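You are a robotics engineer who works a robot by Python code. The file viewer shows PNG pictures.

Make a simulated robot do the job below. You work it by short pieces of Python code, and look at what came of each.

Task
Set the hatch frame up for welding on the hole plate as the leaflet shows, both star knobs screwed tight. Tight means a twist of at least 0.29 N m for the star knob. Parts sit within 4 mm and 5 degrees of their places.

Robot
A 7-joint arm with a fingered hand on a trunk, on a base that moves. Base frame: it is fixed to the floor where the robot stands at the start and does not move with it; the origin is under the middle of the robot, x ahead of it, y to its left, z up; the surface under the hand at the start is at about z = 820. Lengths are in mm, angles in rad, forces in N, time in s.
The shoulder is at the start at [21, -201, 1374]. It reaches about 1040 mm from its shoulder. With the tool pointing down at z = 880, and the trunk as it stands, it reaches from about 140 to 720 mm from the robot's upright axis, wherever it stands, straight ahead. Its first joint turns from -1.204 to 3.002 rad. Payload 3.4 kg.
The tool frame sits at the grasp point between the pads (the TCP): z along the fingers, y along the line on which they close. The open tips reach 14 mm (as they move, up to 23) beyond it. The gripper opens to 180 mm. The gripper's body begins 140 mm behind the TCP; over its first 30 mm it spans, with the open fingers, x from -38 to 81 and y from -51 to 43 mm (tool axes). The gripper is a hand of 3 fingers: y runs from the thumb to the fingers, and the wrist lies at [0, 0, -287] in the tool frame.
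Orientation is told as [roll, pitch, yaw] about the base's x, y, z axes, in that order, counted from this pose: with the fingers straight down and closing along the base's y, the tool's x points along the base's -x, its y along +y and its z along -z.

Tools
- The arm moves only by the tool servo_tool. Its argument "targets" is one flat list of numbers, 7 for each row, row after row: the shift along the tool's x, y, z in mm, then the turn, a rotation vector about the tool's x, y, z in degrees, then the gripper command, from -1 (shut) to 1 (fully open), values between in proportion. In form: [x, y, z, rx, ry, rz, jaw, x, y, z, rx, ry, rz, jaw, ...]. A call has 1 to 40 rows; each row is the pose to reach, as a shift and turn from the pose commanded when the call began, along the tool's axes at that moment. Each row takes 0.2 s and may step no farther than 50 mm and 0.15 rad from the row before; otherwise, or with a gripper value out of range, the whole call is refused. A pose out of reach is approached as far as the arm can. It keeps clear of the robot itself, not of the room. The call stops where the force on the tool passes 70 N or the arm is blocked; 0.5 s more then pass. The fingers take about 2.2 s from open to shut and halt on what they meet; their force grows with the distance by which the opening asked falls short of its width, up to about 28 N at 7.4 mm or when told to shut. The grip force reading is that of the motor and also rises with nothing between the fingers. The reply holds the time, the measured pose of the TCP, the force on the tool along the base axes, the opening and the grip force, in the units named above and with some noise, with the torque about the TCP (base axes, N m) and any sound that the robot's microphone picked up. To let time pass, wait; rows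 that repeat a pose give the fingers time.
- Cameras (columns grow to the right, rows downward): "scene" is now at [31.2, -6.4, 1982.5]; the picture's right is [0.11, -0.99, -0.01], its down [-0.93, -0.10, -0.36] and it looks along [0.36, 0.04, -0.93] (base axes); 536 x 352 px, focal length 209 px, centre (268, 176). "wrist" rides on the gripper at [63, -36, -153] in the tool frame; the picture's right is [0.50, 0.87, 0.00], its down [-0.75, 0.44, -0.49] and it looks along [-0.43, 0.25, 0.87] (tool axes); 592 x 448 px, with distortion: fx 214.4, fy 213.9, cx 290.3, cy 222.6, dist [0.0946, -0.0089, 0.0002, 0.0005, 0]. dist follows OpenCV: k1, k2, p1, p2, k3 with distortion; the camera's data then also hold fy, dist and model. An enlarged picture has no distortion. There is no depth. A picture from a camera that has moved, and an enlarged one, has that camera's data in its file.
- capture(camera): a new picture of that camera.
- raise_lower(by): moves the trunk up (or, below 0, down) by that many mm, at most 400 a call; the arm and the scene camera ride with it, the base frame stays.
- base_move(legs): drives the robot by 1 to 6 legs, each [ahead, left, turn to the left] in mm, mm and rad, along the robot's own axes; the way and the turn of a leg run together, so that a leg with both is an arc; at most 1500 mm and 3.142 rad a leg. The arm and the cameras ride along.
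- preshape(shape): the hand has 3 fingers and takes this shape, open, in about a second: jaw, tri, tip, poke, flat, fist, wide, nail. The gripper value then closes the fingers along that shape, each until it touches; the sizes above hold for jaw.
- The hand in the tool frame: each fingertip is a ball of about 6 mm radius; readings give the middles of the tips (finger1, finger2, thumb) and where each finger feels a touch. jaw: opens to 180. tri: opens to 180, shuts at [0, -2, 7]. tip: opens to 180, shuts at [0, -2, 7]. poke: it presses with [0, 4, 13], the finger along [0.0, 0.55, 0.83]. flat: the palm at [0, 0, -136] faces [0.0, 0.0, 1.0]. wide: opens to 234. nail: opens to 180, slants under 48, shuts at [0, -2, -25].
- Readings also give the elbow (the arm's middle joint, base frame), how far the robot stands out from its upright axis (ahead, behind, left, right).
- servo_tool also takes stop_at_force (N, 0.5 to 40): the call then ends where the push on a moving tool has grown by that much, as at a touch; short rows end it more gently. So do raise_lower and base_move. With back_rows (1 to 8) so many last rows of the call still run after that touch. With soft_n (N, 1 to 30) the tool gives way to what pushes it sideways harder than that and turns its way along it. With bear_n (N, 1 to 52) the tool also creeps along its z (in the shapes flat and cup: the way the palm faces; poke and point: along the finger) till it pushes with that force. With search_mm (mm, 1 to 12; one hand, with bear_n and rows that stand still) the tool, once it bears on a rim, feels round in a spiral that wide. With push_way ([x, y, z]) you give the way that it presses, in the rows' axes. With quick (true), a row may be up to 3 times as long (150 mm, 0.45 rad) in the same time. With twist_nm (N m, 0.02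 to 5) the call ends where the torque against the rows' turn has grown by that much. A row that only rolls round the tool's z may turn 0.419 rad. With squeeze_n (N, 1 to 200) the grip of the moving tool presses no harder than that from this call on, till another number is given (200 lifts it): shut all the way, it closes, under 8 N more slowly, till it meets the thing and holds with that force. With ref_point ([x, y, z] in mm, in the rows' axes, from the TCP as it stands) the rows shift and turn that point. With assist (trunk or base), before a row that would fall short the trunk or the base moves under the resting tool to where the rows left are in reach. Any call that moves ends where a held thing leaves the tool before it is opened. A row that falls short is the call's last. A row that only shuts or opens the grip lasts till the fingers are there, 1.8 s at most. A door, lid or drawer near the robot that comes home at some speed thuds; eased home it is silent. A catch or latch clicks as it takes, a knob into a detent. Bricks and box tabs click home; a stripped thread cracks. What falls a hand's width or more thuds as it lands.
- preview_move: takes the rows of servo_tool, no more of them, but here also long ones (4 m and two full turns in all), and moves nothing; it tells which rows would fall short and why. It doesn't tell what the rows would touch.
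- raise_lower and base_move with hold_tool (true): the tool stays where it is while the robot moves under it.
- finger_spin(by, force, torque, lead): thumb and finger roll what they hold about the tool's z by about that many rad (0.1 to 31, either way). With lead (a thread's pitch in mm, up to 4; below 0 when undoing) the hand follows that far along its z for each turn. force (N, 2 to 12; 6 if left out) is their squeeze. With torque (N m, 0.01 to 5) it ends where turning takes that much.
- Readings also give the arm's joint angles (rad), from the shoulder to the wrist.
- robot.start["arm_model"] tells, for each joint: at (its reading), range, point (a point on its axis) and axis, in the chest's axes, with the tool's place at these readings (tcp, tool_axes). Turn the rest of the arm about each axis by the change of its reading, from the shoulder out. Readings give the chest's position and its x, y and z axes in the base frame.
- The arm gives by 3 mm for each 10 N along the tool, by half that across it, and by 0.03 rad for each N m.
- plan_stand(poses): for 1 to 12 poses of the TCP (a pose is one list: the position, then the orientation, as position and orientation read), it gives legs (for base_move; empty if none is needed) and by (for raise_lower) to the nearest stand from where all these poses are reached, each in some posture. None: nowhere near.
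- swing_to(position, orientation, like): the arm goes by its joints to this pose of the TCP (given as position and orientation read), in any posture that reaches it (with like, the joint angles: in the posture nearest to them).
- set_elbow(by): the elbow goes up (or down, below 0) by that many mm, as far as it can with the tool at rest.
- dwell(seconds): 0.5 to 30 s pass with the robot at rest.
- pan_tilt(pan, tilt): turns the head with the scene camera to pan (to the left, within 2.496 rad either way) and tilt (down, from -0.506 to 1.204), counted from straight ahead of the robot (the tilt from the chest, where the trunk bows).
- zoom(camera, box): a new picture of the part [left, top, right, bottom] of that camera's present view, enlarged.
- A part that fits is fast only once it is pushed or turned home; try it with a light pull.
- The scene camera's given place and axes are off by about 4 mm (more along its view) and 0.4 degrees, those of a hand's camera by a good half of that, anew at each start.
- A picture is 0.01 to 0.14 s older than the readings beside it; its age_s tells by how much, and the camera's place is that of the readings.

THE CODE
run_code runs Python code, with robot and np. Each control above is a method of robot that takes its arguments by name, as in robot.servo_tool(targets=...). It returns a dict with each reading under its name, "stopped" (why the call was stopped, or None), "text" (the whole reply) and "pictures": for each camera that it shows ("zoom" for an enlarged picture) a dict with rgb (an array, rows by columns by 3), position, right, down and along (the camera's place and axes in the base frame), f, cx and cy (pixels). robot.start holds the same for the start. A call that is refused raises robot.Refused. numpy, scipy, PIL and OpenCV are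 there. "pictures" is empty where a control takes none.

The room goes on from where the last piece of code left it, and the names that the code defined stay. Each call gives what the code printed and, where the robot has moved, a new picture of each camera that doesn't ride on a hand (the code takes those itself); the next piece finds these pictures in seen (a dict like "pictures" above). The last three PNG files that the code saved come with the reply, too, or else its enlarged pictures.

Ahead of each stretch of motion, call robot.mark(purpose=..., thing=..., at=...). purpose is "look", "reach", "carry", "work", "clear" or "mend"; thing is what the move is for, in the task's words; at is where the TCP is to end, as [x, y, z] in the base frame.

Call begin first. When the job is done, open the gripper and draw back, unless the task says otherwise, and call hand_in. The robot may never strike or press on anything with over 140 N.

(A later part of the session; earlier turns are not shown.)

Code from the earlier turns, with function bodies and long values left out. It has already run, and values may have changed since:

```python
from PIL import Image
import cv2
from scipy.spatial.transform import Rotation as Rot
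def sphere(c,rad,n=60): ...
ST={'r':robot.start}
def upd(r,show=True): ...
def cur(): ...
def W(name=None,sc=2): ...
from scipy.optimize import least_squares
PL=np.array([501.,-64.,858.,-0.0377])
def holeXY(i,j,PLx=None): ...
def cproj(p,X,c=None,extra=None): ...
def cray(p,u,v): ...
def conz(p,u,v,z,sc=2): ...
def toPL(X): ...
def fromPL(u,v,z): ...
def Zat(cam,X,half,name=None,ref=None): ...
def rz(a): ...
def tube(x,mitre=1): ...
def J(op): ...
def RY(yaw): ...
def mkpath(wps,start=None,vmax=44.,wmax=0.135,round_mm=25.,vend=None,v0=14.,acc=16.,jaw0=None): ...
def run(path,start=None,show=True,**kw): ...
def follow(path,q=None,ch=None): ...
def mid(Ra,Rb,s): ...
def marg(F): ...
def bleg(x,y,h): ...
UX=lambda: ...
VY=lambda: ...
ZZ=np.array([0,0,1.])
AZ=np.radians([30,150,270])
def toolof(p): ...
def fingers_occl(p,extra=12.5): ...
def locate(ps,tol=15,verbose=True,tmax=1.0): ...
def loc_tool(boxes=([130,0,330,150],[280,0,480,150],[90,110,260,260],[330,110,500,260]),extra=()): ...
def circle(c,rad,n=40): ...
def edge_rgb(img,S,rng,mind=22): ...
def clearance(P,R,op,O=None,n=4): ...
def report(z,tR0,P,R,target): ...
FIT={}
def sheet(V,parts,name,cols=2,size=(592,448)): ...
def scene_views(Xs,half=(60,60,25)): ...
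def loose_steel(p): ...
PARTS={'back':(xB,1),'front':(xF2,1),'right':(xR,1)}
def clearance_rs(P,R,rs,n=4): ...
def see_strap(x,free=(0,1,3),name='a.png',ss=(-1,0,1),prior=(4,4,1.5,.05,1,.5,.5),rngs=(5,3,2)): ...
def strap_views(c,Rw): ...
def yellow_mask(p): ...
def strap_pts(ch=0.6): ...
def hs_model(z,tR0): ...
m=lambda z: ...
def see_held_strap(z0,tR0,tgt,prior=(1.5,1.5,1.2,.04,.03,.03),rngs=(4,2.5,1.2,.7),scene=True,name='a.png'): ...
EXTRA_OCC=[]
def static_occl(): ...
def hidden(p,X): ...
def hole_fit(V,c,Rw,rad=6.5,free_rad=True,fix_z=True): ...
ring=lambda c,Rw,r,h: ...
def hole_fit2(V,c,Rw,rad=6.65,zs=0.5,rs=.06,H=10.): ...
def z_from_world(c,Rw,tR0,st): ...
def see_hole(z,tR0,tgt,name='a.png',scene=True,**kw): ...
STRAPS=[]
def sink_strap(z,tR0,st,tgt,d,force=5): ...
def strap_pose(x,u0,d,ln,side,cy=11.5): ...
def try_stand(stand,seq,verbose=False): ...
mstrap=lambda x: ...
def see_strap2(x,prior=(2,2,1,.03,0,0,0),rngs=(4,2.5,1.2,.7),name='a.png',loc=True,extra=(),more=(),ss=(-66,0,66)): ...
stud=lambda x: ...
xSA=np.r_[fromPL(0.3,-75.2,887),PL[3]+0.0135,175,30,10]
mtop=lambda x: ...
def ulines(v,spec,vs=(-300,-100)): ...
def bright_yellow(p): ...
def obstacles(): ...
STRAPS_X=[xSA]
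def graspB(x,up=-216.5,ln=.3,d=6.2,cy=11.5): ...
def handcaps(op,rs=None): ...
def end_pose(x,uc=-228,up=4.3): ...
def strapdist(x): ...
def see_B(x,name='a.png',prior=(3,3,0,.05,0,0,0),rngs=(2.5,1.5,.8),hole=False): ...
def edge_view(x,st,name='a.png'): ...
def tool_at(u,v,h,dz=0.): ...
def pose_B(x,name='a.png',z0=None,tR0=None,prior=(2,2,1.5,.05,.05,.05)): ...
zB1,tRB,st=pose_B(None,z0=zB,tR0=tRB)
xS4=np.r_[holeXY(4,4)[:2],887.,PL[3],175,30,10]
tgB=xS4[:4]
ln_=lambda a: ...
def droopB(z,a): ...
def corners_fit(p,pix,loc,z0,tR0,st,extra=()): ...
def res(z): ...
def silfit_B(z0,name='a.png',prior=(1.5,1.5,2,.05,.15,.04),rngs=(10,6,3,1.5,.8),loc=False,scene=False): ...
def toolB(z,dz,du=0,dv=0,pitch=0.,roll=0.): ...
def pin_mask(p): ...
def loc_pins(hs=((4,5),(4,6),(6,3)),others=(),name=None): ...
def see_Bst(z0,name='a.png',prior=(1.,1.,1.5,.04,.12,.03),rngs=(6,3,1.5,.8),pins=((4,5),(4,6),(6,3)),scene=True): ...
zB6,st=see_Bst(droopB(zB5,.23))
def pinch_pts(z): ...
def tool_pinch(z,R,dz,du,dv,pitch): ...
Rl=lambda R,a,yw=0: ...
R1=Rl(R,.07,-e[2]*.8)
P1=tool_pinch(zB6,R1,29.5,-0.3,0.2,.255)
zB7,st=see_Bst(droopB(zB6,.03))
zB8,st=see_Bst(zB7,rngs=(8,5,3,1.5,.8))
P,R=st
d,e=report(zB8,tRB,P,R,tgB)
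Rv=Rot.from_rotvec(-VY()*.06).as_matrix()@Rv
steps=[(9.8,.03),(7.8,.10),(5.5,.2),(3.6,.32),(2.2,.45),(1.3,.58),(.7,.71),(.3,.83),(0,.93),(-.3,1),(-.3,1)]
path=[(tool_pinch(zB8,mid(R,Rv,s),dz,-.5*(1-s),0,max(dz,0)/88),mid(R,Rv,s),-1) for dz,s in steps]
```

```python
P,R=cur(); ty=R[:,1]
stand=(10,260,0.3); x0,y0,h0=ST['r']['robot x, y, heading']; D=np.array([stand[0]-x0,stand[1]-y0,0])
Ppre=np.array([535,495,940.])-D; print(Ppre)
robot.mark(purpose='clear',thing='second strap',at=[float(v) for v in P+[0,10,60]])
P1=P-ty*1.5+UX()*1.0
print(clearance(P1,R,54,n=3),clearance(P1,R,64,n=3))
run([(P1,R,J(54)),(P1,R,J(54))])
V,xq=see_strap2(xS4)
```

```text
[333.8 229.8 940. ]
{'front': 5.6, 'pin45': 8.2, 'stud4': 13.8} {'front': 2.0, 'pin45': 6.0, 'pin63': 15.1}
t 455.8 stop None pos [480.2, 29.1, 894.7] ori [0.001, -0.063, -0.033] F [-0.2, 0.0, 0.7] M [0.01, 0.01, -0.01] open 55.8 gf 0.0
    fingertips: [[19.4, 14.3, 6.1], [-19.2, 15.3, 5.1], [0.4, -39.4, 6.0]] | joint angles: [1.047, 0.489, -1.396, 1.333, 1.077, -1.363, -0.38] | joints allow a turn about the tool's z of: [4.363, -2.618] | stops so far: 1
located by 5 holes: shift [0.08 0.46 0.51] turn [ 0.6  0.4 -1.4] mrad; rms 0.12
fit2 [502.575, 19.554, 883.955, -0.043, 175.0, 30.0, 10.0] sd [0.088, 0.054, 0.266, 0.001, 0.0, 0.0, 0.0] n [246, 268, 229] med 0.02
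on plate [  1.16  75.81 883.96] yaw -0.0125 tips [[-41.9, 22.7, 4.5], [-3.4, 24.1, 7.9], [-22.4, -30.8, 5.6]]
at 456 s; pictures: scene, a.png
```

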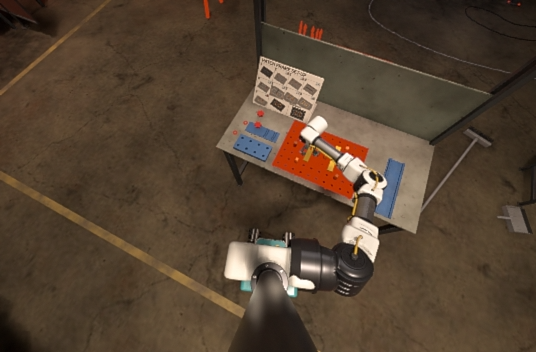

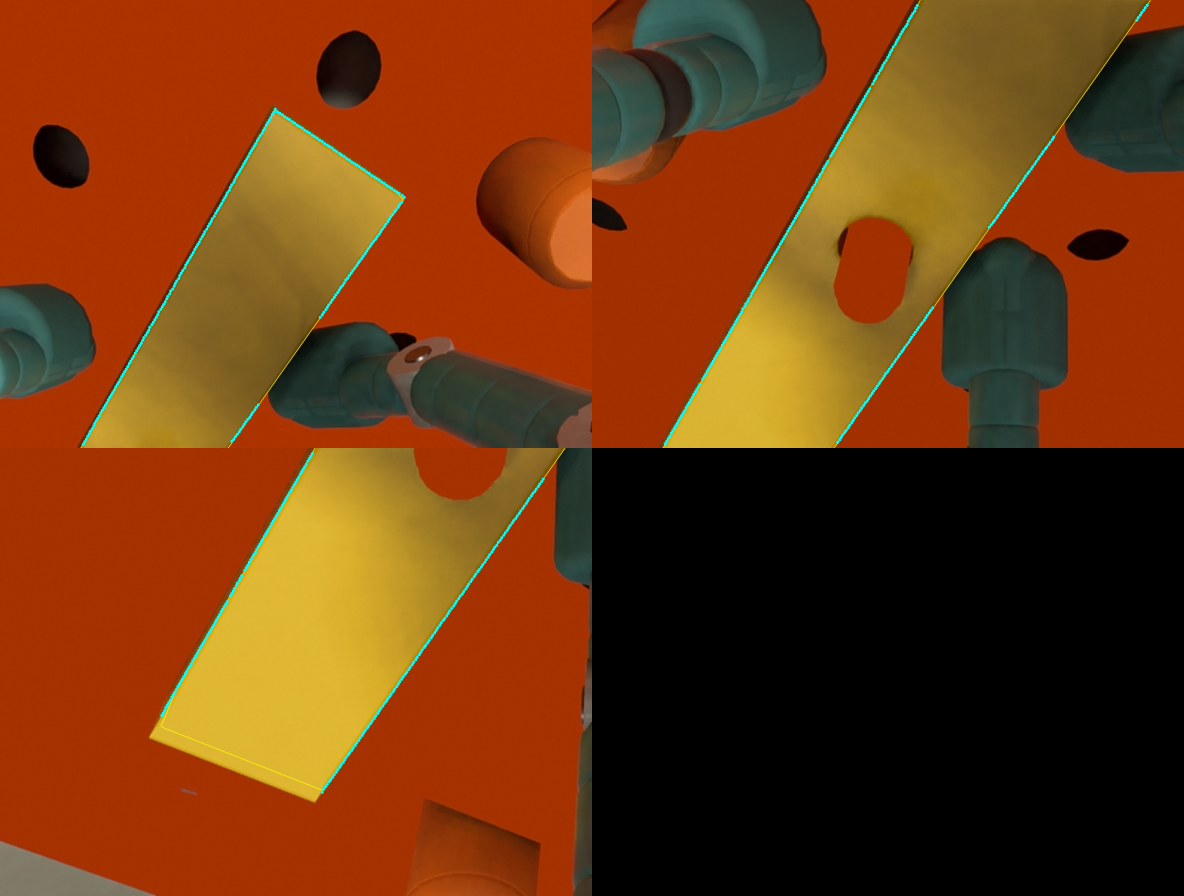

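```python
xS4=np.r_[fromPL(0.5,75.3,887),PL[3]-0.012,175,30,10]; STRAPS_X[:]=[xSA,xS4]; STRAPS[:]=mstrap(xSA)+mstrap(xS4); EXTRA_OCC[:]=STRAPS
P,R=cur(); Rw1=RY(np.radians(60))
path=mkpath([(P+ZZ*42,R,None),(P+[-35,50,56],mid(R,Rw1,.2),J(60)),(Ppre,Rw1,J(70))],v0=10,round_mm=20)
F=follow(path); print(len(path),marg(F).round(2),F[-1].round(2),[min(clearance(p_[0],p_[1],66,n=1).items()) for p_ in path[:6]])
run(path,show=False)
robot.mark(purpose='reach',thing='washer',at=[560.,500.,824.])
upd(robot.base_move(legs=[bleg(*stand)])); print(ST['r']['robot x, y, heading'])
p=W('b.png'); s=Zat('scene',np.array([540,470,825.]),[130,130,10],'c.png')
Vq=scene_views([fromPL(u,v,880) for u,v in ((70,110),(70,0),(70,-110),(-70,110),(-70,0),(-70,-110))],half=(70,70,20))
FIT['obs']=[]; sheet(Vq,[tube(x,m)[0] for x,m in PARTS.values()]+STRAPS,'a.png',cols=3,size=(536,400))
```

```text
12 [1.74 0.59 0.92 1.02 1.61 0.57 1.97] [   1.23    0.19   -1.64    1.44    1.25   -1.39   -1.03    0.    243.42 -119.69 1299.79] [('strap1', 8.3), ('stud4', 26.1), ('pin63', 29.9), ('pin63', 36.5), ('pin63', 38.5), ('pin63', 38.3)]
t 460.8 stop None pos [535.5, 494.3, 942.0] ori [0.001, 0.001, 1.044] F [-0.6, 0.3, -0.7] M [-0.04, 0.01, -0.01] open 69.9 gf 0.1
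    fingertips: [[36.2, 19.2, 7.0], [-35.0, 20.2, 7.0], [0.1, -41.6, 6.7]] | joint angles: [1.159, 0.188, -1.545, 1.449, 1.175, -1.47, -1.044] | stops so far: 1
[11.0, 256.6, 0.298]
at 461 s; pictures: scene, b.png, c.png, a.png
```

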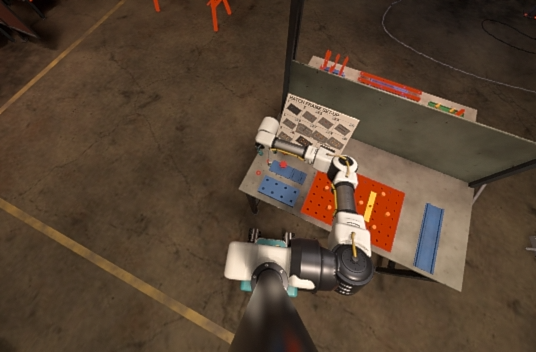

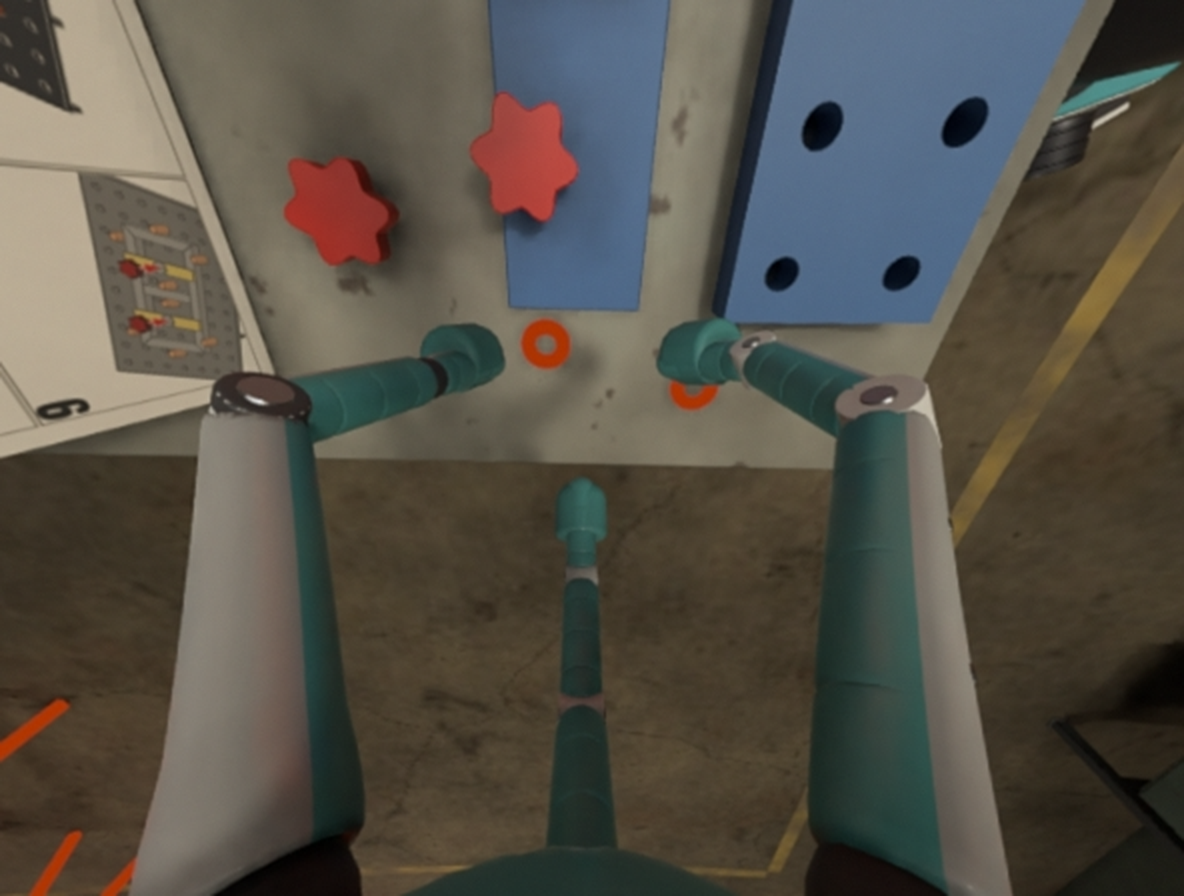

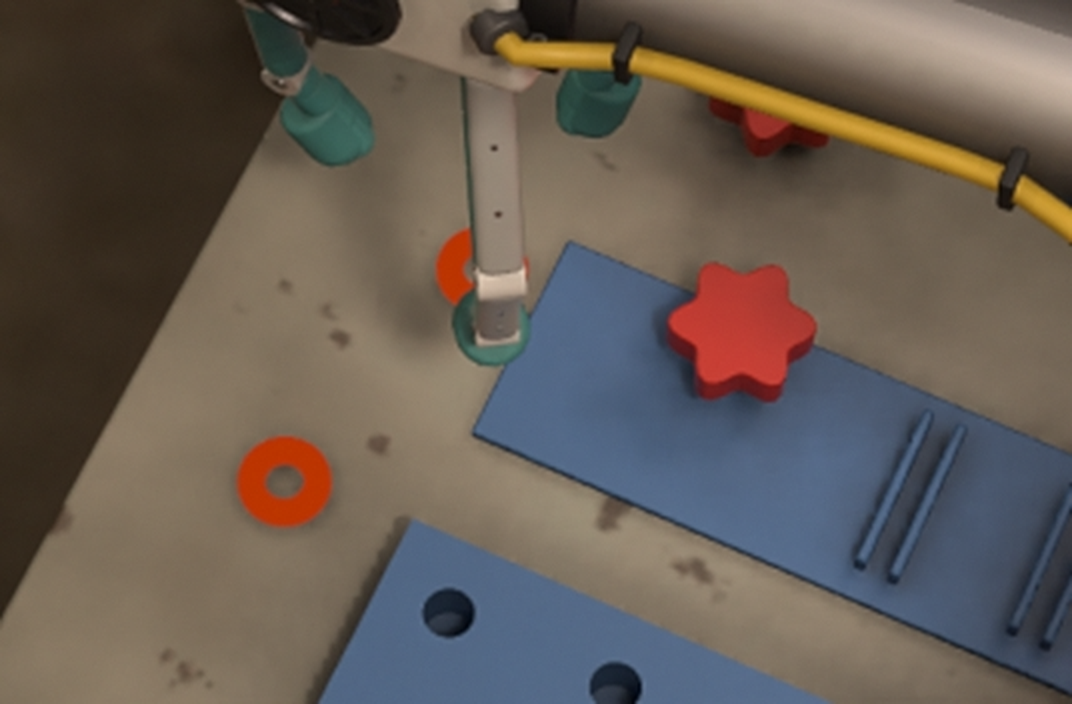

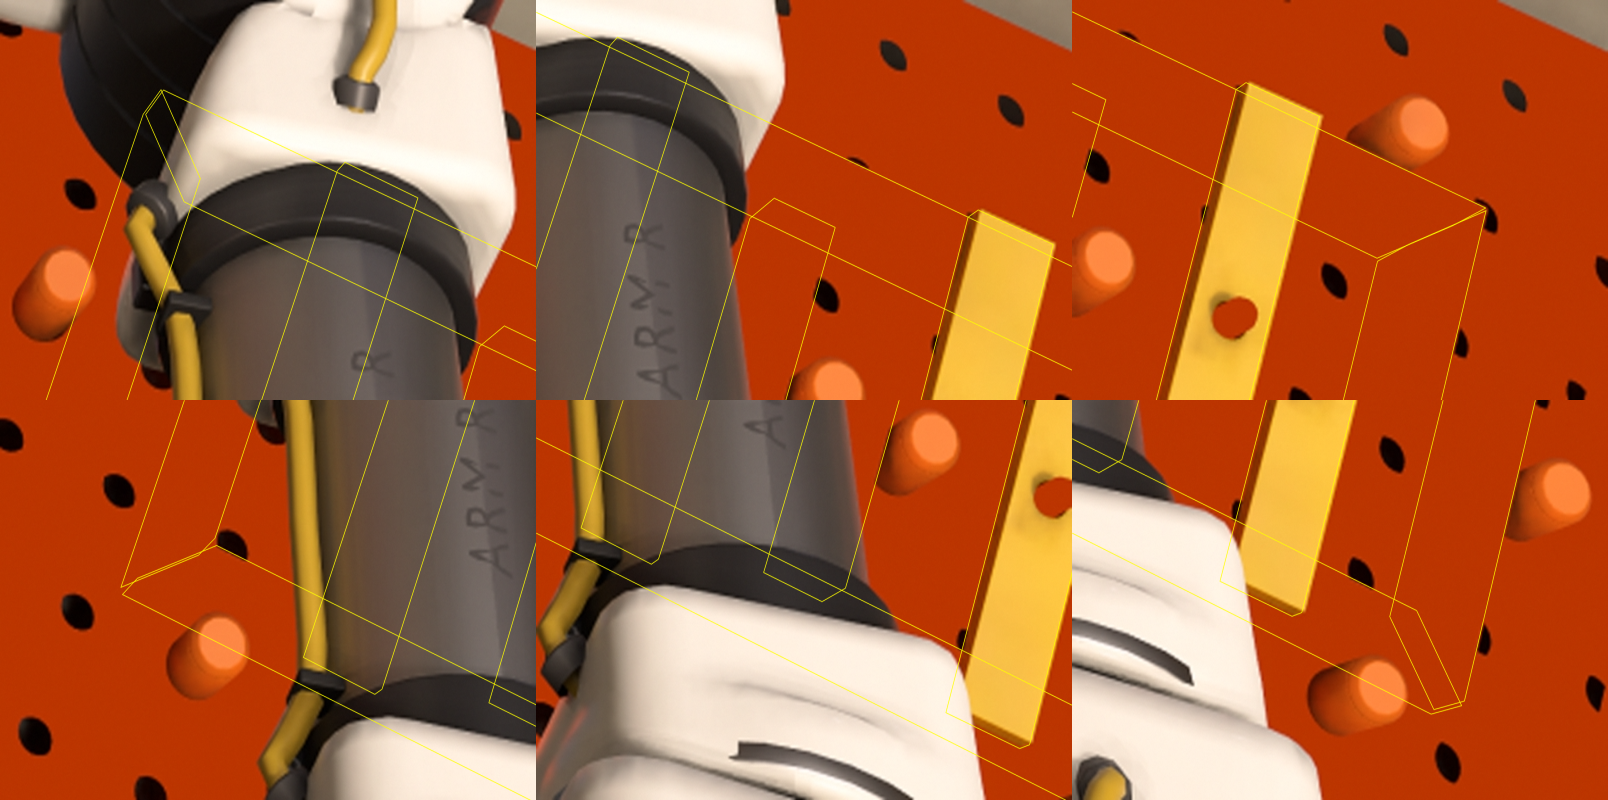

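```python
def ring_fit(V,x0,prior,rngs=(4,2,1,.5),Rw=np.eye(3),occl=None,inside=loose_steel,verbose=True,tilt=0.):
    """x: centre of the underside (3), outer radius, inner radius, thickness, tilt x, tilt y"""
    a=np.linspace(0,2*np.pi,120,endpoint=False); r0=np.stack([np.cos(a),np.sin(a),0*a],1)
    x=np.r_[x0,np.zeros(8-len(x0))].astype(float); prior=np.r_[prior,tilt,tilt]; free=np.nonzero(prior>0)[0]; mean=x.copy()
    pts=lambda y,k,top:y[:3]+(r0*y[3+k]+[0,0,y[5]*top])@(Rot.from_rotvec([y[6],y[7],0]).as_matrix()@Rw).T
    Ms=[inside(p) for p in V]
    for rg in rngs:
        obs=[]
        for p,M in zip(V,Ms):
            I=p['rgb'].astype(float); ppm=p['f']/((x[:3]-p['position'])@p['along']); oc=[cv2.convexHull(cproj(p,P_).astype(np.float32)) for P_ in (occl or {}).get(p['cam'],())]; H_,W_=M.shape
            for k in (0,1):
                for top in (0,1):
                    uv=cproj(p,pts(x,k,top)); oth=cv2.convexHull(cproj(p,pts(x,k,1-top)).astype(np.float32))
                    t=np.roll(uv,-1,0)-np.roll(uv,1,0); n=np.stack([t[:,1],-t[:,0]],1); n/=np.linalg.norm(n,axis=1)[:,None]; n*=np.sign(((uv-uv.mean(0))*n).sum(1))[:,None]
                    dd=np.array([cv2.pointPolygonTest(oth,(float(u),float(v)),True) for u,v in uv]); sel=dd<0 if k==0 else dd>0
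                    for h in oc: sel&=np.array([cv2.pointPolygonTest(h,(float(u),float(v)),True)<-3 for u,v in uv])
                    if k: n=-n
                    off,ok=edge_rgb(I,np.c_[np.zeros((120,4)),n,uv],max(2.5,round(rg*ppm)),20); T=uv+n*off[:,None]
                    smp=lambda Q:M[np.clip(Q[:,1].astype(int),0,H_-1),np.clip(Q[:,0].astype(int),0,W_-1)]
                    ok&=sel&smp(T-n*5)&~smp(T+n*3)
                    if ok.any(): obs.append((p,k,top,np.nonzero(ok)[0],T[ok],n[ok],ppm))
        def data(y): return [((cproj(p,pts(y,k,top)[i])-T)*n).sum(1)/ppm for p,k,top,i,T,n,ppm in obs]
        def res(yy):
            y=x.copy(); y[free]=yy
            return np.concatenate([q/(.1 if o[0]['cam']=='wrist' else .25)/np.sqrt(1+len(q)/8) for q,o in zip(data(y),obs)]+[(yy-mean[free])/prior[free]])
        s=least_squares(res,x[free],loss='soft_l1',f_scale=.5,x_scale=prior[free]); x[free]=s.x
    FIT['obs']=[(o[0],None,o[4],o[6]) for o in obs]
    if verbose: print('ring',x.round(2).tolist(),'n',sum(len(o[3]) for o in obs),'med',np.median(np.abs(np.concatenate(data(x)))).round(2) if obs else None)
    return x,[np.r_[pts(x,0,0),pts(x,0,1)],pts(x,1,0),pts(x,1,1)]
X1=conz(p,546,344,822); X2=conz(s,285,482,822) if isinstance(s,dict) else None; print(X1,X2)
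w1v=Zat('wrist',X1,[28,28,3]); s1v=Zat('scene',X1,[30,30,3]); s2v=Zat('scene',X2,[30,30,3]); w2v=Zat('wrist',X2,[28,28,3])
locate([Zat('scene',holeXY(*h),[80,80,10]) for h in ((7,2),(1,9),(7,9))]+[s1v,s2v])
oc={'wrist':fingers_occl(w1v),'scene':fingers_occl(w1v)}
xw1,pp1=ring_fit([w1v],np.r_[X1[:2],820,15,6.5,2.5],(3,3,0,3,2,0),occl=oc); sheet([w1v,s1v],pp1,'a.png')
xw2,pp2=ring_fit([s2v],np.r_[X2[:2],820,xw1[3:6]],(3,3,0,1,1,1.5),occl=oc); sheet([w2v,s2v],pp2,'b.png')
print('tray corners',conz(p,510,307,822),conz(p,637,311,822))
```

```text
[556.59 500.48 822.  ] [459.17 529.74 822.  ]
located by 11 holes: shift [-0.51 -0.51 -1.1 ] turn [0.7 0.1 0.2] mrad; rms 0.08
ring [556.86, 501.0, 820.0, 15.94, 6.63, 2.5, 0.0, 0.0] n 238 med 0.02
ring [459.77, 529.69, 820.0, 15.95, 6.6, 2.2, 0.0, 0.0] n 237 med 0.04
tray corners [577.67 477.66 822.  ] [499.32 480.2  822.  ]
at 461 s; pictures: a.png, b.png
```

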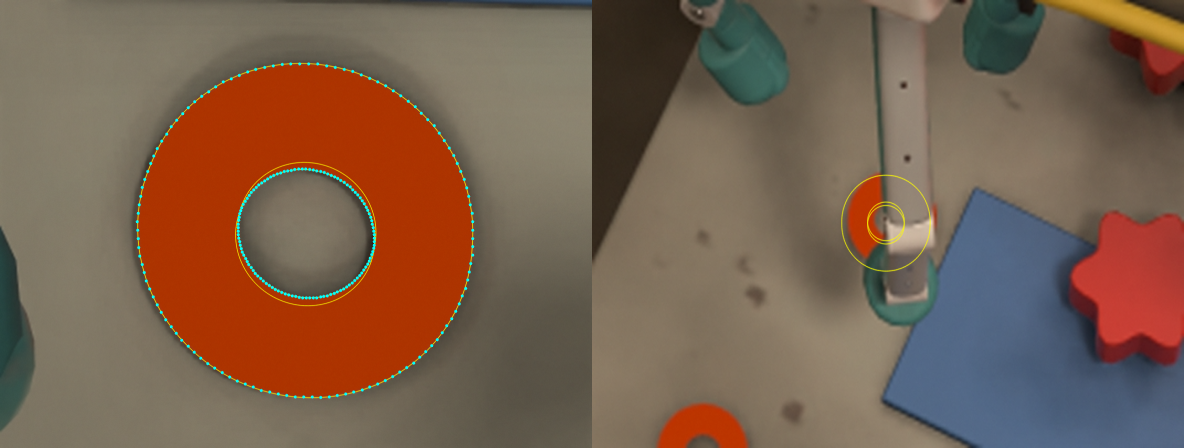

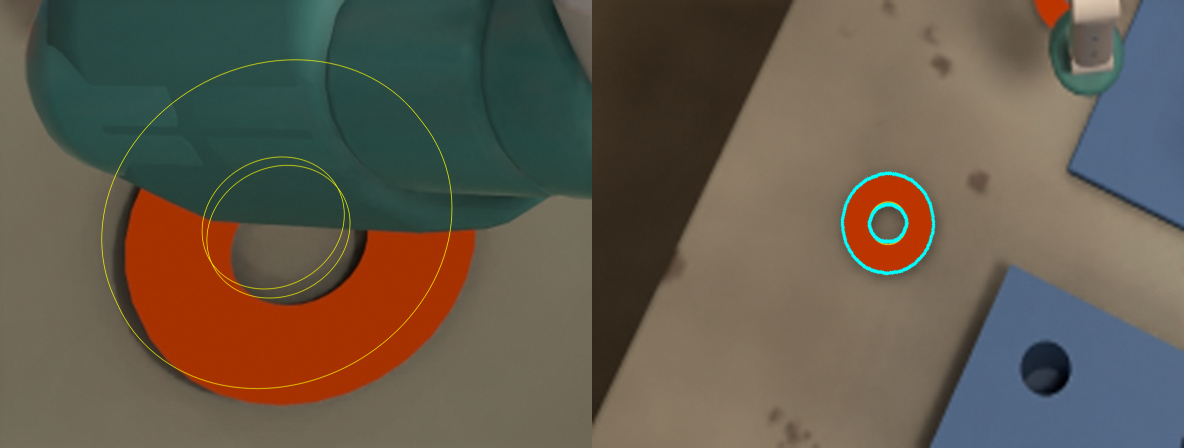

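```python
upd(robot.preshape(shape='nail')); ST['jaw']=1.
P,R=cur(); Rw1=RY(np.radians(58))
Ph=np.r_[xw1[:2],868.]
path=mkpath([(np.r_[0.5*(P[:2]+xw1[:2]),915.],Rw1,J(85)),(Ph,Rw1,J(42))],vmax=30,v0=10,vend=6)
O=obstacles(); print(len(path),[min(clearance(p_[0],p_[1],(p_[2]+1)*90+25,O,n=1).items()) for p_ in path])
run(path+[path[-1]]*2)
p=W('b.png')
```

```text
t 461.7 stop None pos [535.3, 491.4, 941.9] ori [0.004, -0.001, 1.045] F [0.0, -0.5, -0.5] M [-0.03, 0.01, 0.0] open 179.7 gf 0.1
    fingertips: [[82.5, 47.7, 7.8], [-83.1, 47.6, 6.9], [-0.2, -95.9, 8.3]] | joint angles: [1.161, 0.183, -1.546, 1.442, 1.175, -1.468, -1.045] | stops so far: 1
10 [('k1', 74.7), ('k1', 70.9), ('k1', 67.7), ('k1', 65.3), ('k1', 63.8), ('k1', 62.6), ('k2', 55.0), ('k2', 48.1), ('tray', 39.2), ('tray', 33.1)]
t 464.8 stop None pos [558.2, 500.2, 868.0] ori [0.002, -0.002, 1.013] F [-0.8, -0.2, 1.2] M [0.01, -0.01, -0.04] open 41.7 gf 0.0
    mean force: [0.09, -0.02, -0.14] | fingertips: [[22.7, 13.8, -24.1], [-23.6, 13.5, -24.4], [-0.1, -26.2, -25.0]] | joint angles: [1.084, 0.079, -1.581, 1.164, 1.133, -1.34, -1.147] | joints allow a turn about the tool's z of: [4.712, -1.92] | stops so far: 1
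at 465 s; pictures: scene, b.png
```

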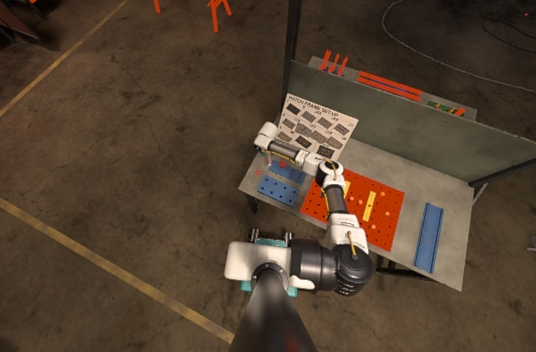

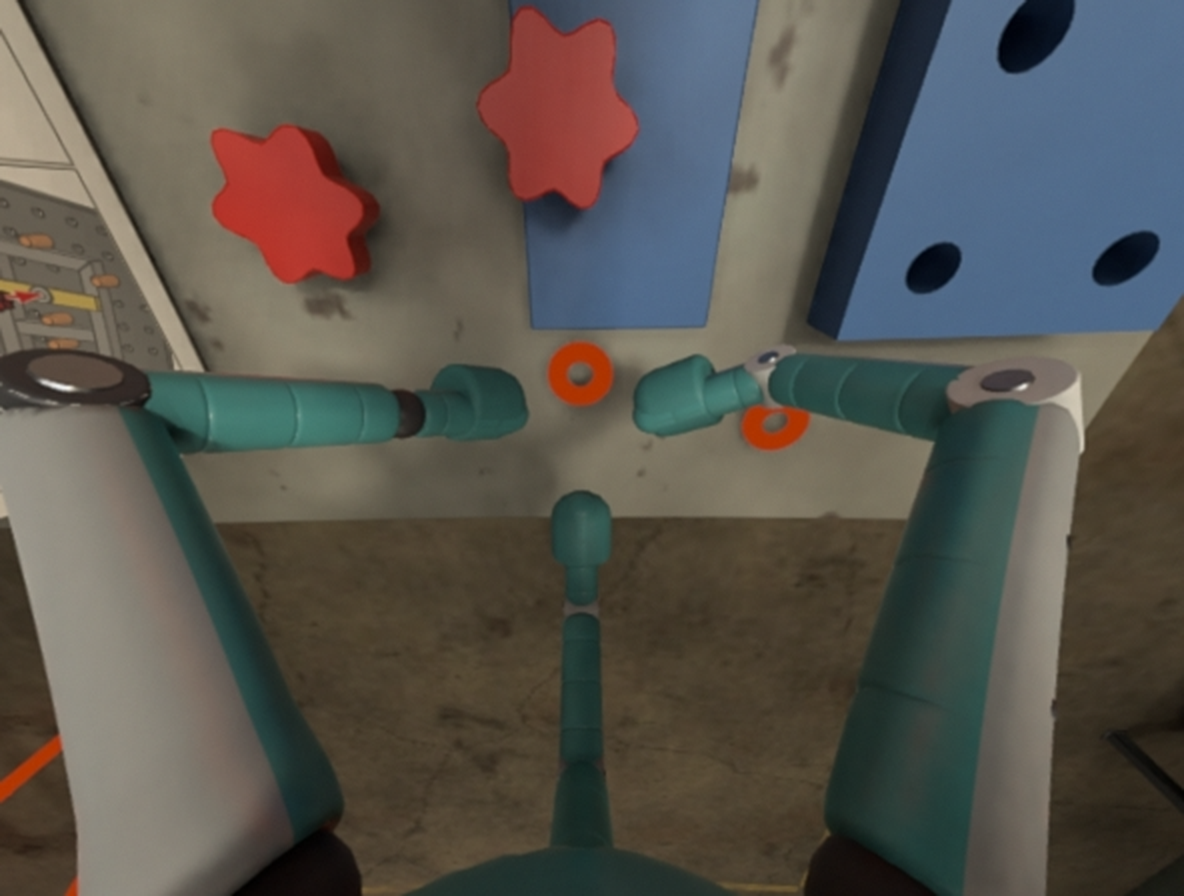

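```python
P,R=toolof(p)
def on_plane(p,u,v,n):
    o,d=cray(p,u/2,v/2); o=R.T@(o-P); d=R.T@d; return o-d*(o@n)/(d@n)
for nm,uv in (('pad end',(445,403)),('DIP',(407,413)),('PIP',(72,405))): print(nm,on_plane(p,*uv,np.array([1.,0,0])).round(1))
def nail_pts(k,r):
    e=np.array([np.cos(AZ[k]),np.sin(AZ[k]),0]); return np.array([e*(r+a)+[0,0,b] for a,b in NAIL])
w1v=Zat('wrist',np.r_[xw1[:2],821],[28,28,3]); w2v=Zat('wrist',np.r_[xw2[:2],821],[28,28,3])
xw1b,pp1=ring_fit([w1v],xw1[:6],(3,3,2,0.1,.1,0)); sheet([w1v],pp1,'a.png',cols=1); print(R.T@(xw1b[:3]-P))
KV=[Zat('wrist',np.array([654,429,842.]),[38,38,16]),Zat('wrist',np.array([562,407,842.]),[38,38,16])]
Image.fromarray(np.hstack([v['rgb'] for v in KV])).save('b.png')
```

```text
pad end [  0.  -46.4 -37.5]
DIP [  0.  -52.8 -51.2]
PIP [  0.  -90.2 -88.8]
ring [557.81, 500.58, 820.29, 15.96, 6.64, 2.5, 0.0, 0.0] n 237 med 0.02
[ 0.69 -1.11 48.32]
at 465 s; pictures: a.png, b.png
```

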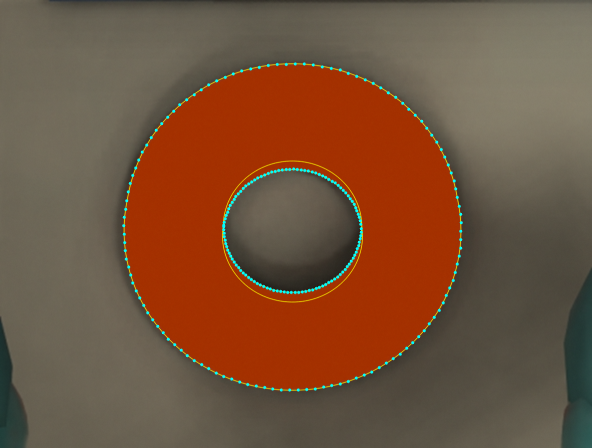

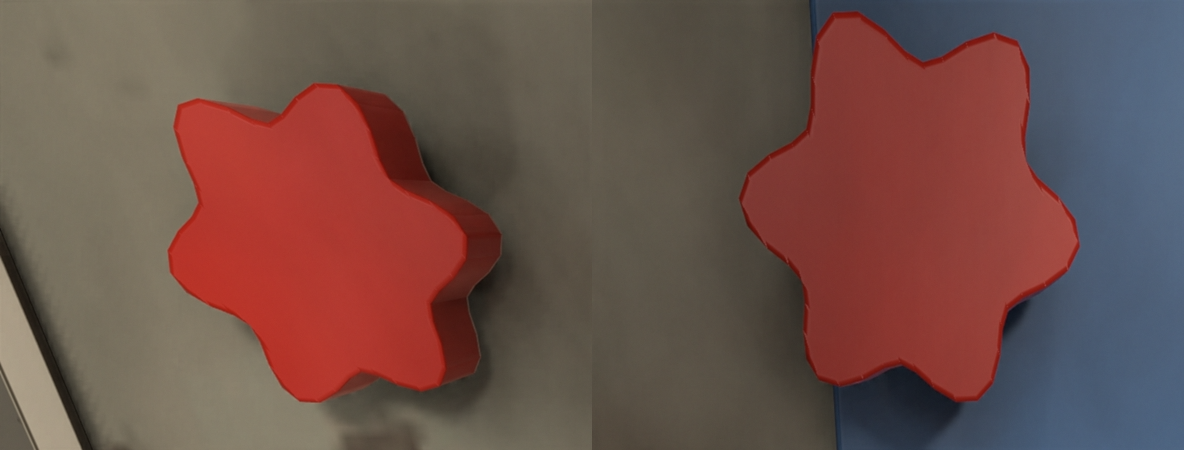

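```python
def nail_occl(p,fat=12.):
    P,R=toolof(p); out=[]
    for k,t in enumerate(np.array(ST['r']['fingertips'])):
        e=np.array([np.cos(AZ[k]),np.sin(AZ[k]),0]); a=e*.707+[0,0,-.707]
        out.append(np.concatenate([sphere(t,7.5)[:80],sphere(t+a*9,fat)[:80],sphere(t+a*20,fat)[:80]])@R.T+P)
        out.append(np.concatenate([sphere(t+a*20,8)[:80],sphere(t+a*90,9)[:80]])@R.T+P)
    return out
def see_washer(x,name='a.png',prior=(3,3,2,0.05,.05,0),tilt=0.,Rw=np.eye(3),rngs=(4,2,1,.5),loc=False):
    v=Zat('wrist',x[:3]+[0,0,1],[28,28,3])
    if loc: st,ws=loc_tool(extra=[v])
    x,pp=ring_fit([v],np.r_[x[:3],15.96,6.64,2.5],prior,occl={'wrist':nail_occl(v)},tilt=tilt,Rw=Rw,rngs=rngs); sheet([v],pp,name,cols=1,size=(888,672)); st=toolof(v)
    print('in tool',(st[1].T@(x[:3]-st[0])).round(2)); return x,st
st=toolof(w1v)
Pg=np.r_[xw1b[:2],820+6.2+5-24.6]
path=mkpath([(Pg,Rw1,None)],start=st,vmax=22,v0=8,vend=3,acc=10)
run(path+[path[-1]],start=st)
xw1c,st=see_washer(xw1b)
```

```text
t 466.2 stop None pos [557.1, 500.9, 807.4] ori [0.002, -0.002, 1.013] F [0.3, -0.3, -0.2] M [0.01, -0.03, -0.01] open 42.1 gf 0.1
    fingertips: [[23.1, 14.6, -23.6], [-23.6, 13.5, -24.4], [0.6, -28.5, -24.8]] | joint angles: [1.011, -0.002, -1.607, 0.963, 1.11, -1.234, -1.232] | joints allow a turn about the tool's z of: [4.712, -1.745] | stops so far: 1
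ring [557.09, 499.94, 820.33, 15.96, 6.65, 2.5, 0.0, 0.0] n 237 med 0.02
in tool [  0.62  -1.09 -12.73]
at 466 s; pictures: scene, a.png
```

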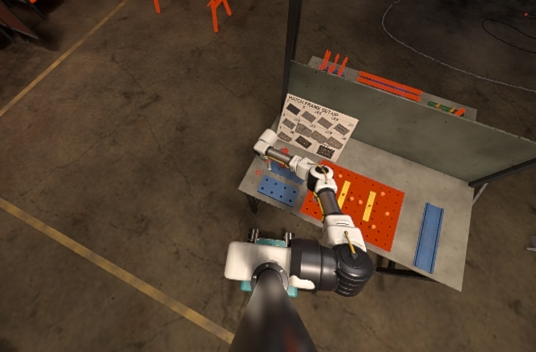

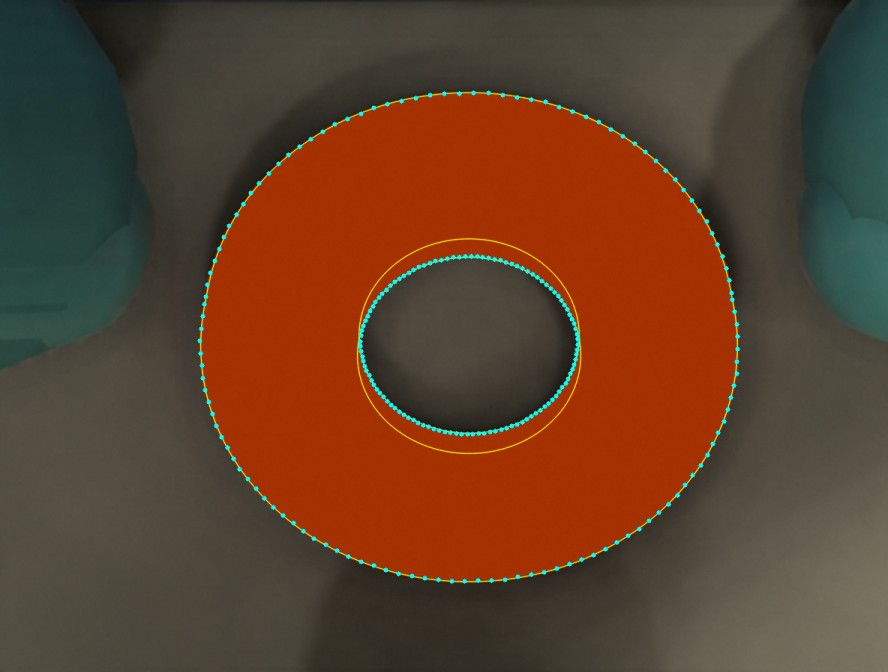

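```python
r=robot.servo_tool(targets=[0.5,-0.8,1.5,0,0,0,J(42)]*5,bear_n=3); upd(r)
T0=np.array(r['fingertips'])
r=robot.servo_tool(targets=[0,0,0,0,0,0,-1]*3,bear_n=3,squeeze_n=5); ST['jaw']=-1; upd(r)
xw1d,st=see_washer(xw1c,tilt=.1)
```

```text
t 467.4 stop None pos [558.7, 498.8, 802.2] ori [0.001, -0.002, 1.013] F [-0.7, -1.4, 3.3] M [-0.06, -0.07, 0.01] open 42.4 gf 0.0
    mean force: [0.2, -0.21, 0.8] | fingertips: [[23.1, 14.6, -23.6], [-23.6, 13.5, -24.4], [-0.6, -26.2, -24.7]] | touch: [-, -, [1.6, -26.5, -17.6]] | joint angles: [1.004, -0.009, -1.609, 0.941, 1.108, -1.223, -1.243] | joints allow a turn about the tool's z of: [4.712, -1.745] | stops so far: 1
t 468.6 stop None pos [558.9, 500.1, 802.3] ori [0.002, -0.002, 1.013] F [1.1, 0.4, 3.0] M [-0.01, -0.01, -0.03] open 27.5 gf 5.2
    mean force: [0.64, -0.36, 3.21] | fingertips: [[17.0, 9.7, -25.6], [-17.8, 9.7, -24.8], [0.1, -19.2, -25.9]] | touch: [[13.1, 7.7, -22.1], [-14.4, 7.8, -22.4], [-0.3, -15.6, -22.1]] | joint angles: [1.004, -0.009, -1.609, 0.941, 1.108, -1.223, -1.243] | joints allow a turn about the tool's z of: [4.712, -1.745] | stops so far: 1
ring [556.39, 500.45, 820.41, 15.96, 6.64, 2.5, 0.01, -0.0] n 182 med 0.02
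in tool [ -0.81  -0.52 -18.17]
at 469 s; pictures: scene, a.png
```

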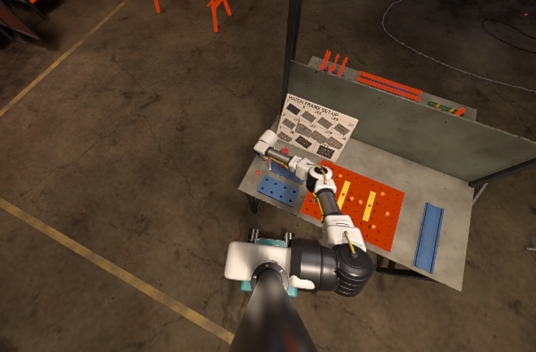

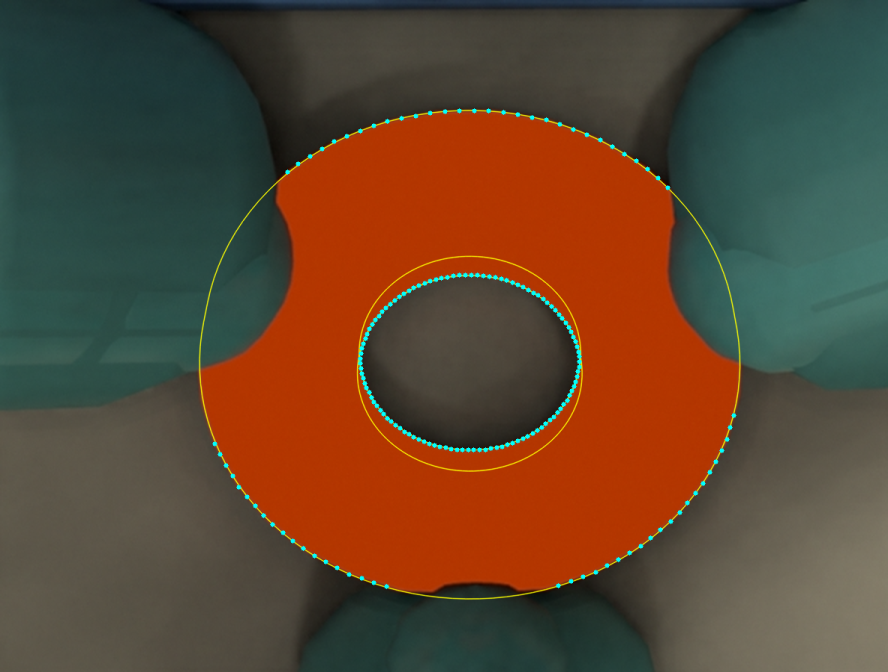

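```python
robot.mark(purpose='carry',thing='washer',at=[float(v) for v in np.r_[holeXY(4,4)[:2],880]])
r=robot.servo_tool(targets=sum([[0,0,-h,0,0,0,-1] for h in (4,12,20,26)],[])); upd(r)
P,R=cur(); p=W('b.png')
v=Zat('wrist',P+R@[0,0,-15],[30,30,8],'a.png')
```

```text
t 469.8 stop None pos [560.1, 500.9, 825.6] ori [0.002, -0.002, 1.013] F [0.9, -0.6, -0.5] M [0.01, 0.0, -0.02] open 26.7 gf 5.3
    fingertips: [[16.0, 9.4, -25.6], [-16.5, 9.2, -25.4], [0.1, -17.7, -26.0]] | touch: [[13.3, 7.4, -20.9], [-13.8, 7.5, -20.4], [-0.6, -17.9, -19.9]] | joint angles: [1.028, 0.028, -1.59, 1.03, 1.107, -1.272, -1.208] | joints allow a turn about the tool's z of: [4.712, -1.745] | stops so far: 1
at 470 s; pictures: scene, b.png, a.png
```

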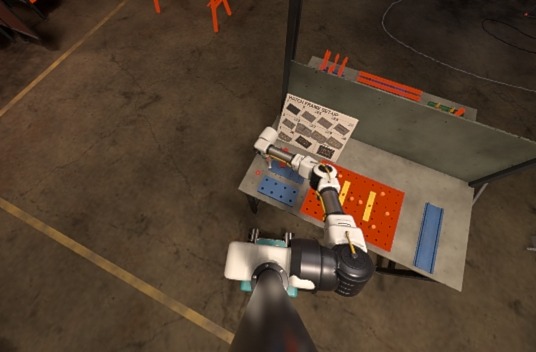

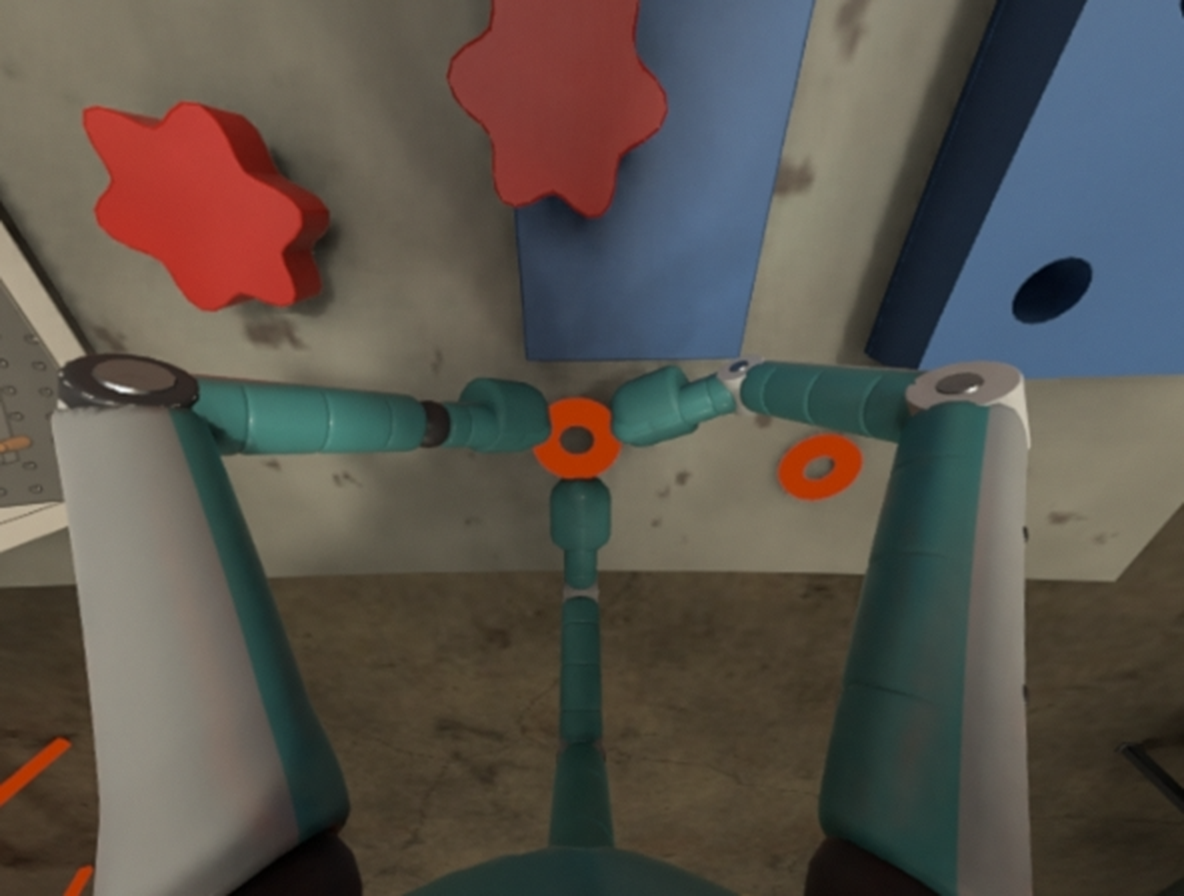

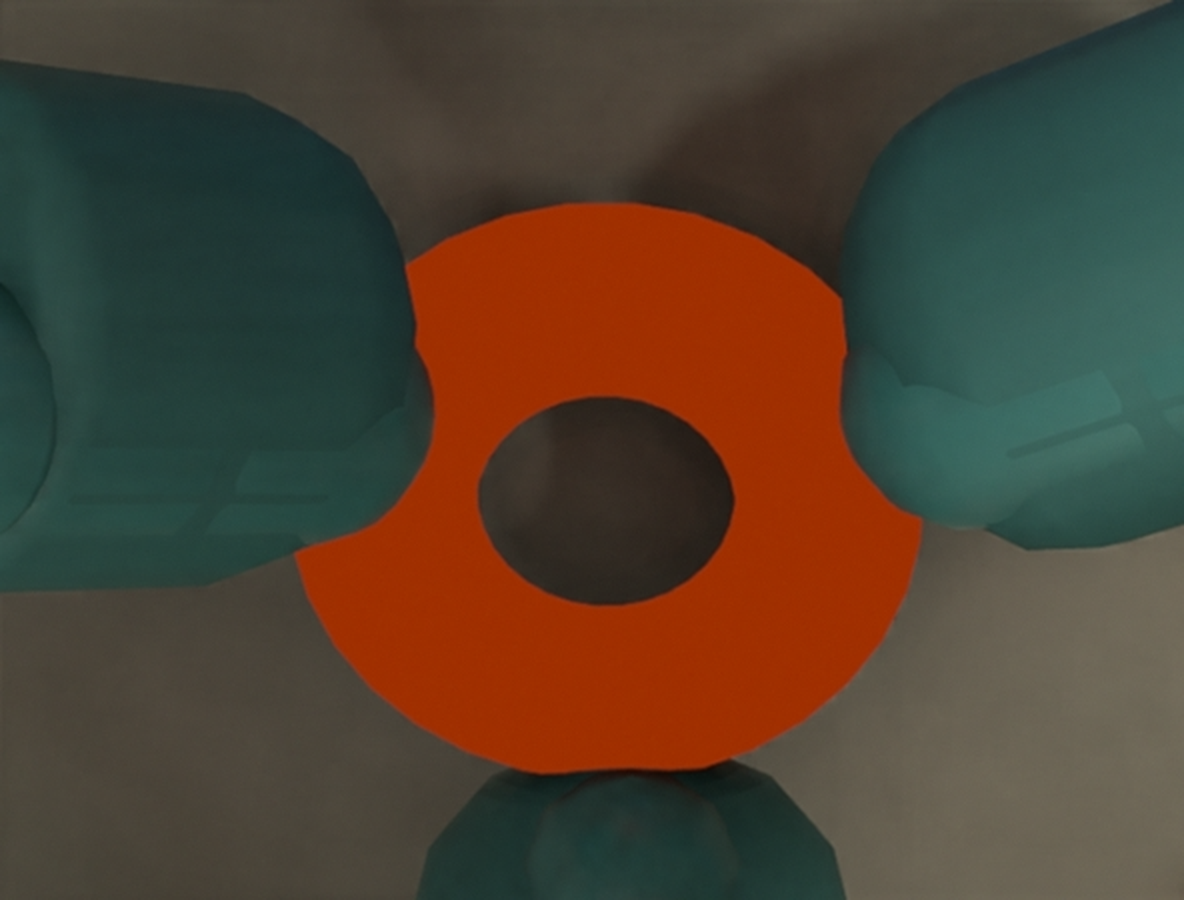

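```python
xw1e,st=see_washer(np.r_[P+R@[-.8,-.5,-17],0,0,0],tilt=.1,name='b.png')
def w_tool(x,st):
    P,R=st; return R.T@(x[:3]-P),R.T@Rot.from_rotvec([x[6],x[7],0]).as_matrix()
cw,Rwt=w_tool(xw1e,st)
S4=np.r_[holeXY(4,4)[:2],0.]; S7=np.r_[holeXY(4,7)[:2],0.]
Pt=S4+ZZ*920-Rw1@cw
P,R=cur()
path=mkpath([(P+[-3,-25,45],R,None),(np.array([540,300,915.]),R,None),(Pt+[8,70,18],Rw1,None),(Pt,Rw1,None)],vmax=40,v0=8,vend=4,acc=10,round_mm=30)
F=follow(path); O=obstacles(); print(len(path),marg(F).round(2),[min((round(float(f(circle(p_[0]+p_[1]@cw,20)).min()),1),k) for k,f in O.items()) for p_ in path])
run(path+[path[-1]])
P,R=cur(); xw1f,st=see_washer(np.r_[P+R@cw,0,0,0],tilt=.03,prior=(1.5,1.5,1,.02,.02,0),loc=True,rngs=(2.5,1.5,.6)); print('off stud',(toPL(xw1f[:3])-toPL(S4)).round(2),'by in-hand',(toPL(st[0]+st[1]@cw)-toPL(S4)).round(2)); p=W('c.png')
```

```text
ring [560.34, 500.86, 843.27, 15.96, 6.65, 2.5, 0.02, 0.01] n 180 med 0.02
in tool [ -0.99  -1.44 -16.72]
17 [1.89 0.48 0.99 0.4  1.75 0.62 1.6 ] [(31.6, 'tray'), (36.1, 'k2'), (38.4, 'k2'), (48.2, 'k2'), (58.0, 'k2'), (70.5, 'k2'), (96.2, 'k2'), (85.4, 'plate'), (72.4, 'plate'), (51.1, 'pin42'), (34.3, 'pin42'), (35.2, 'pin42'), (33.8, 'pin42'), (19.6, 'stud4'), (10.9, 'stud4'), (10.6, 'stud4'), (15.2, 'stud4')]
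t 473.6 stop None pos [497.8, 18.0, 904.2] ori [-0.001, 0.001, 1.014] F [0.0, 0.0, -0.9] M [0.05, 0.0, 0.03] open 26.6 gf 5.5
    fingertips: [[16.0, 9.4, -25.6], [-16.5, 9.2, -25.4], [0.1, -17.7, -26.0]] | touch: [[11.7, 6.6, -20.4], [-13.8, 7.4, -18.6], [-1.4, -18.0, -18.5]] | joint angles: [0.908, 1.304, -1.538, 2.121, 1.07, -1.168, -1.363] | joints allow a turn about the tool's z of: [4.363, -1.571] | stops so far: 1
located by 13 holes: shift [0.27 0.67 0.25] turn [ 1.3  3.1 -0.3] mrad; rms 0.09
ring [499.9, 18.04, 921.9, 15.96, 6.64, 2.5, 0.01, 0.01] n 68 med 0.03
in tool [ -1.44  -1.53 -15.91]
off stud [ -1.46  -0.78 921.9 ] by in-hand [ -1.77  -1.12 922.71]
at 474 s; pictures: scene, b.png, a.png, c.png
```

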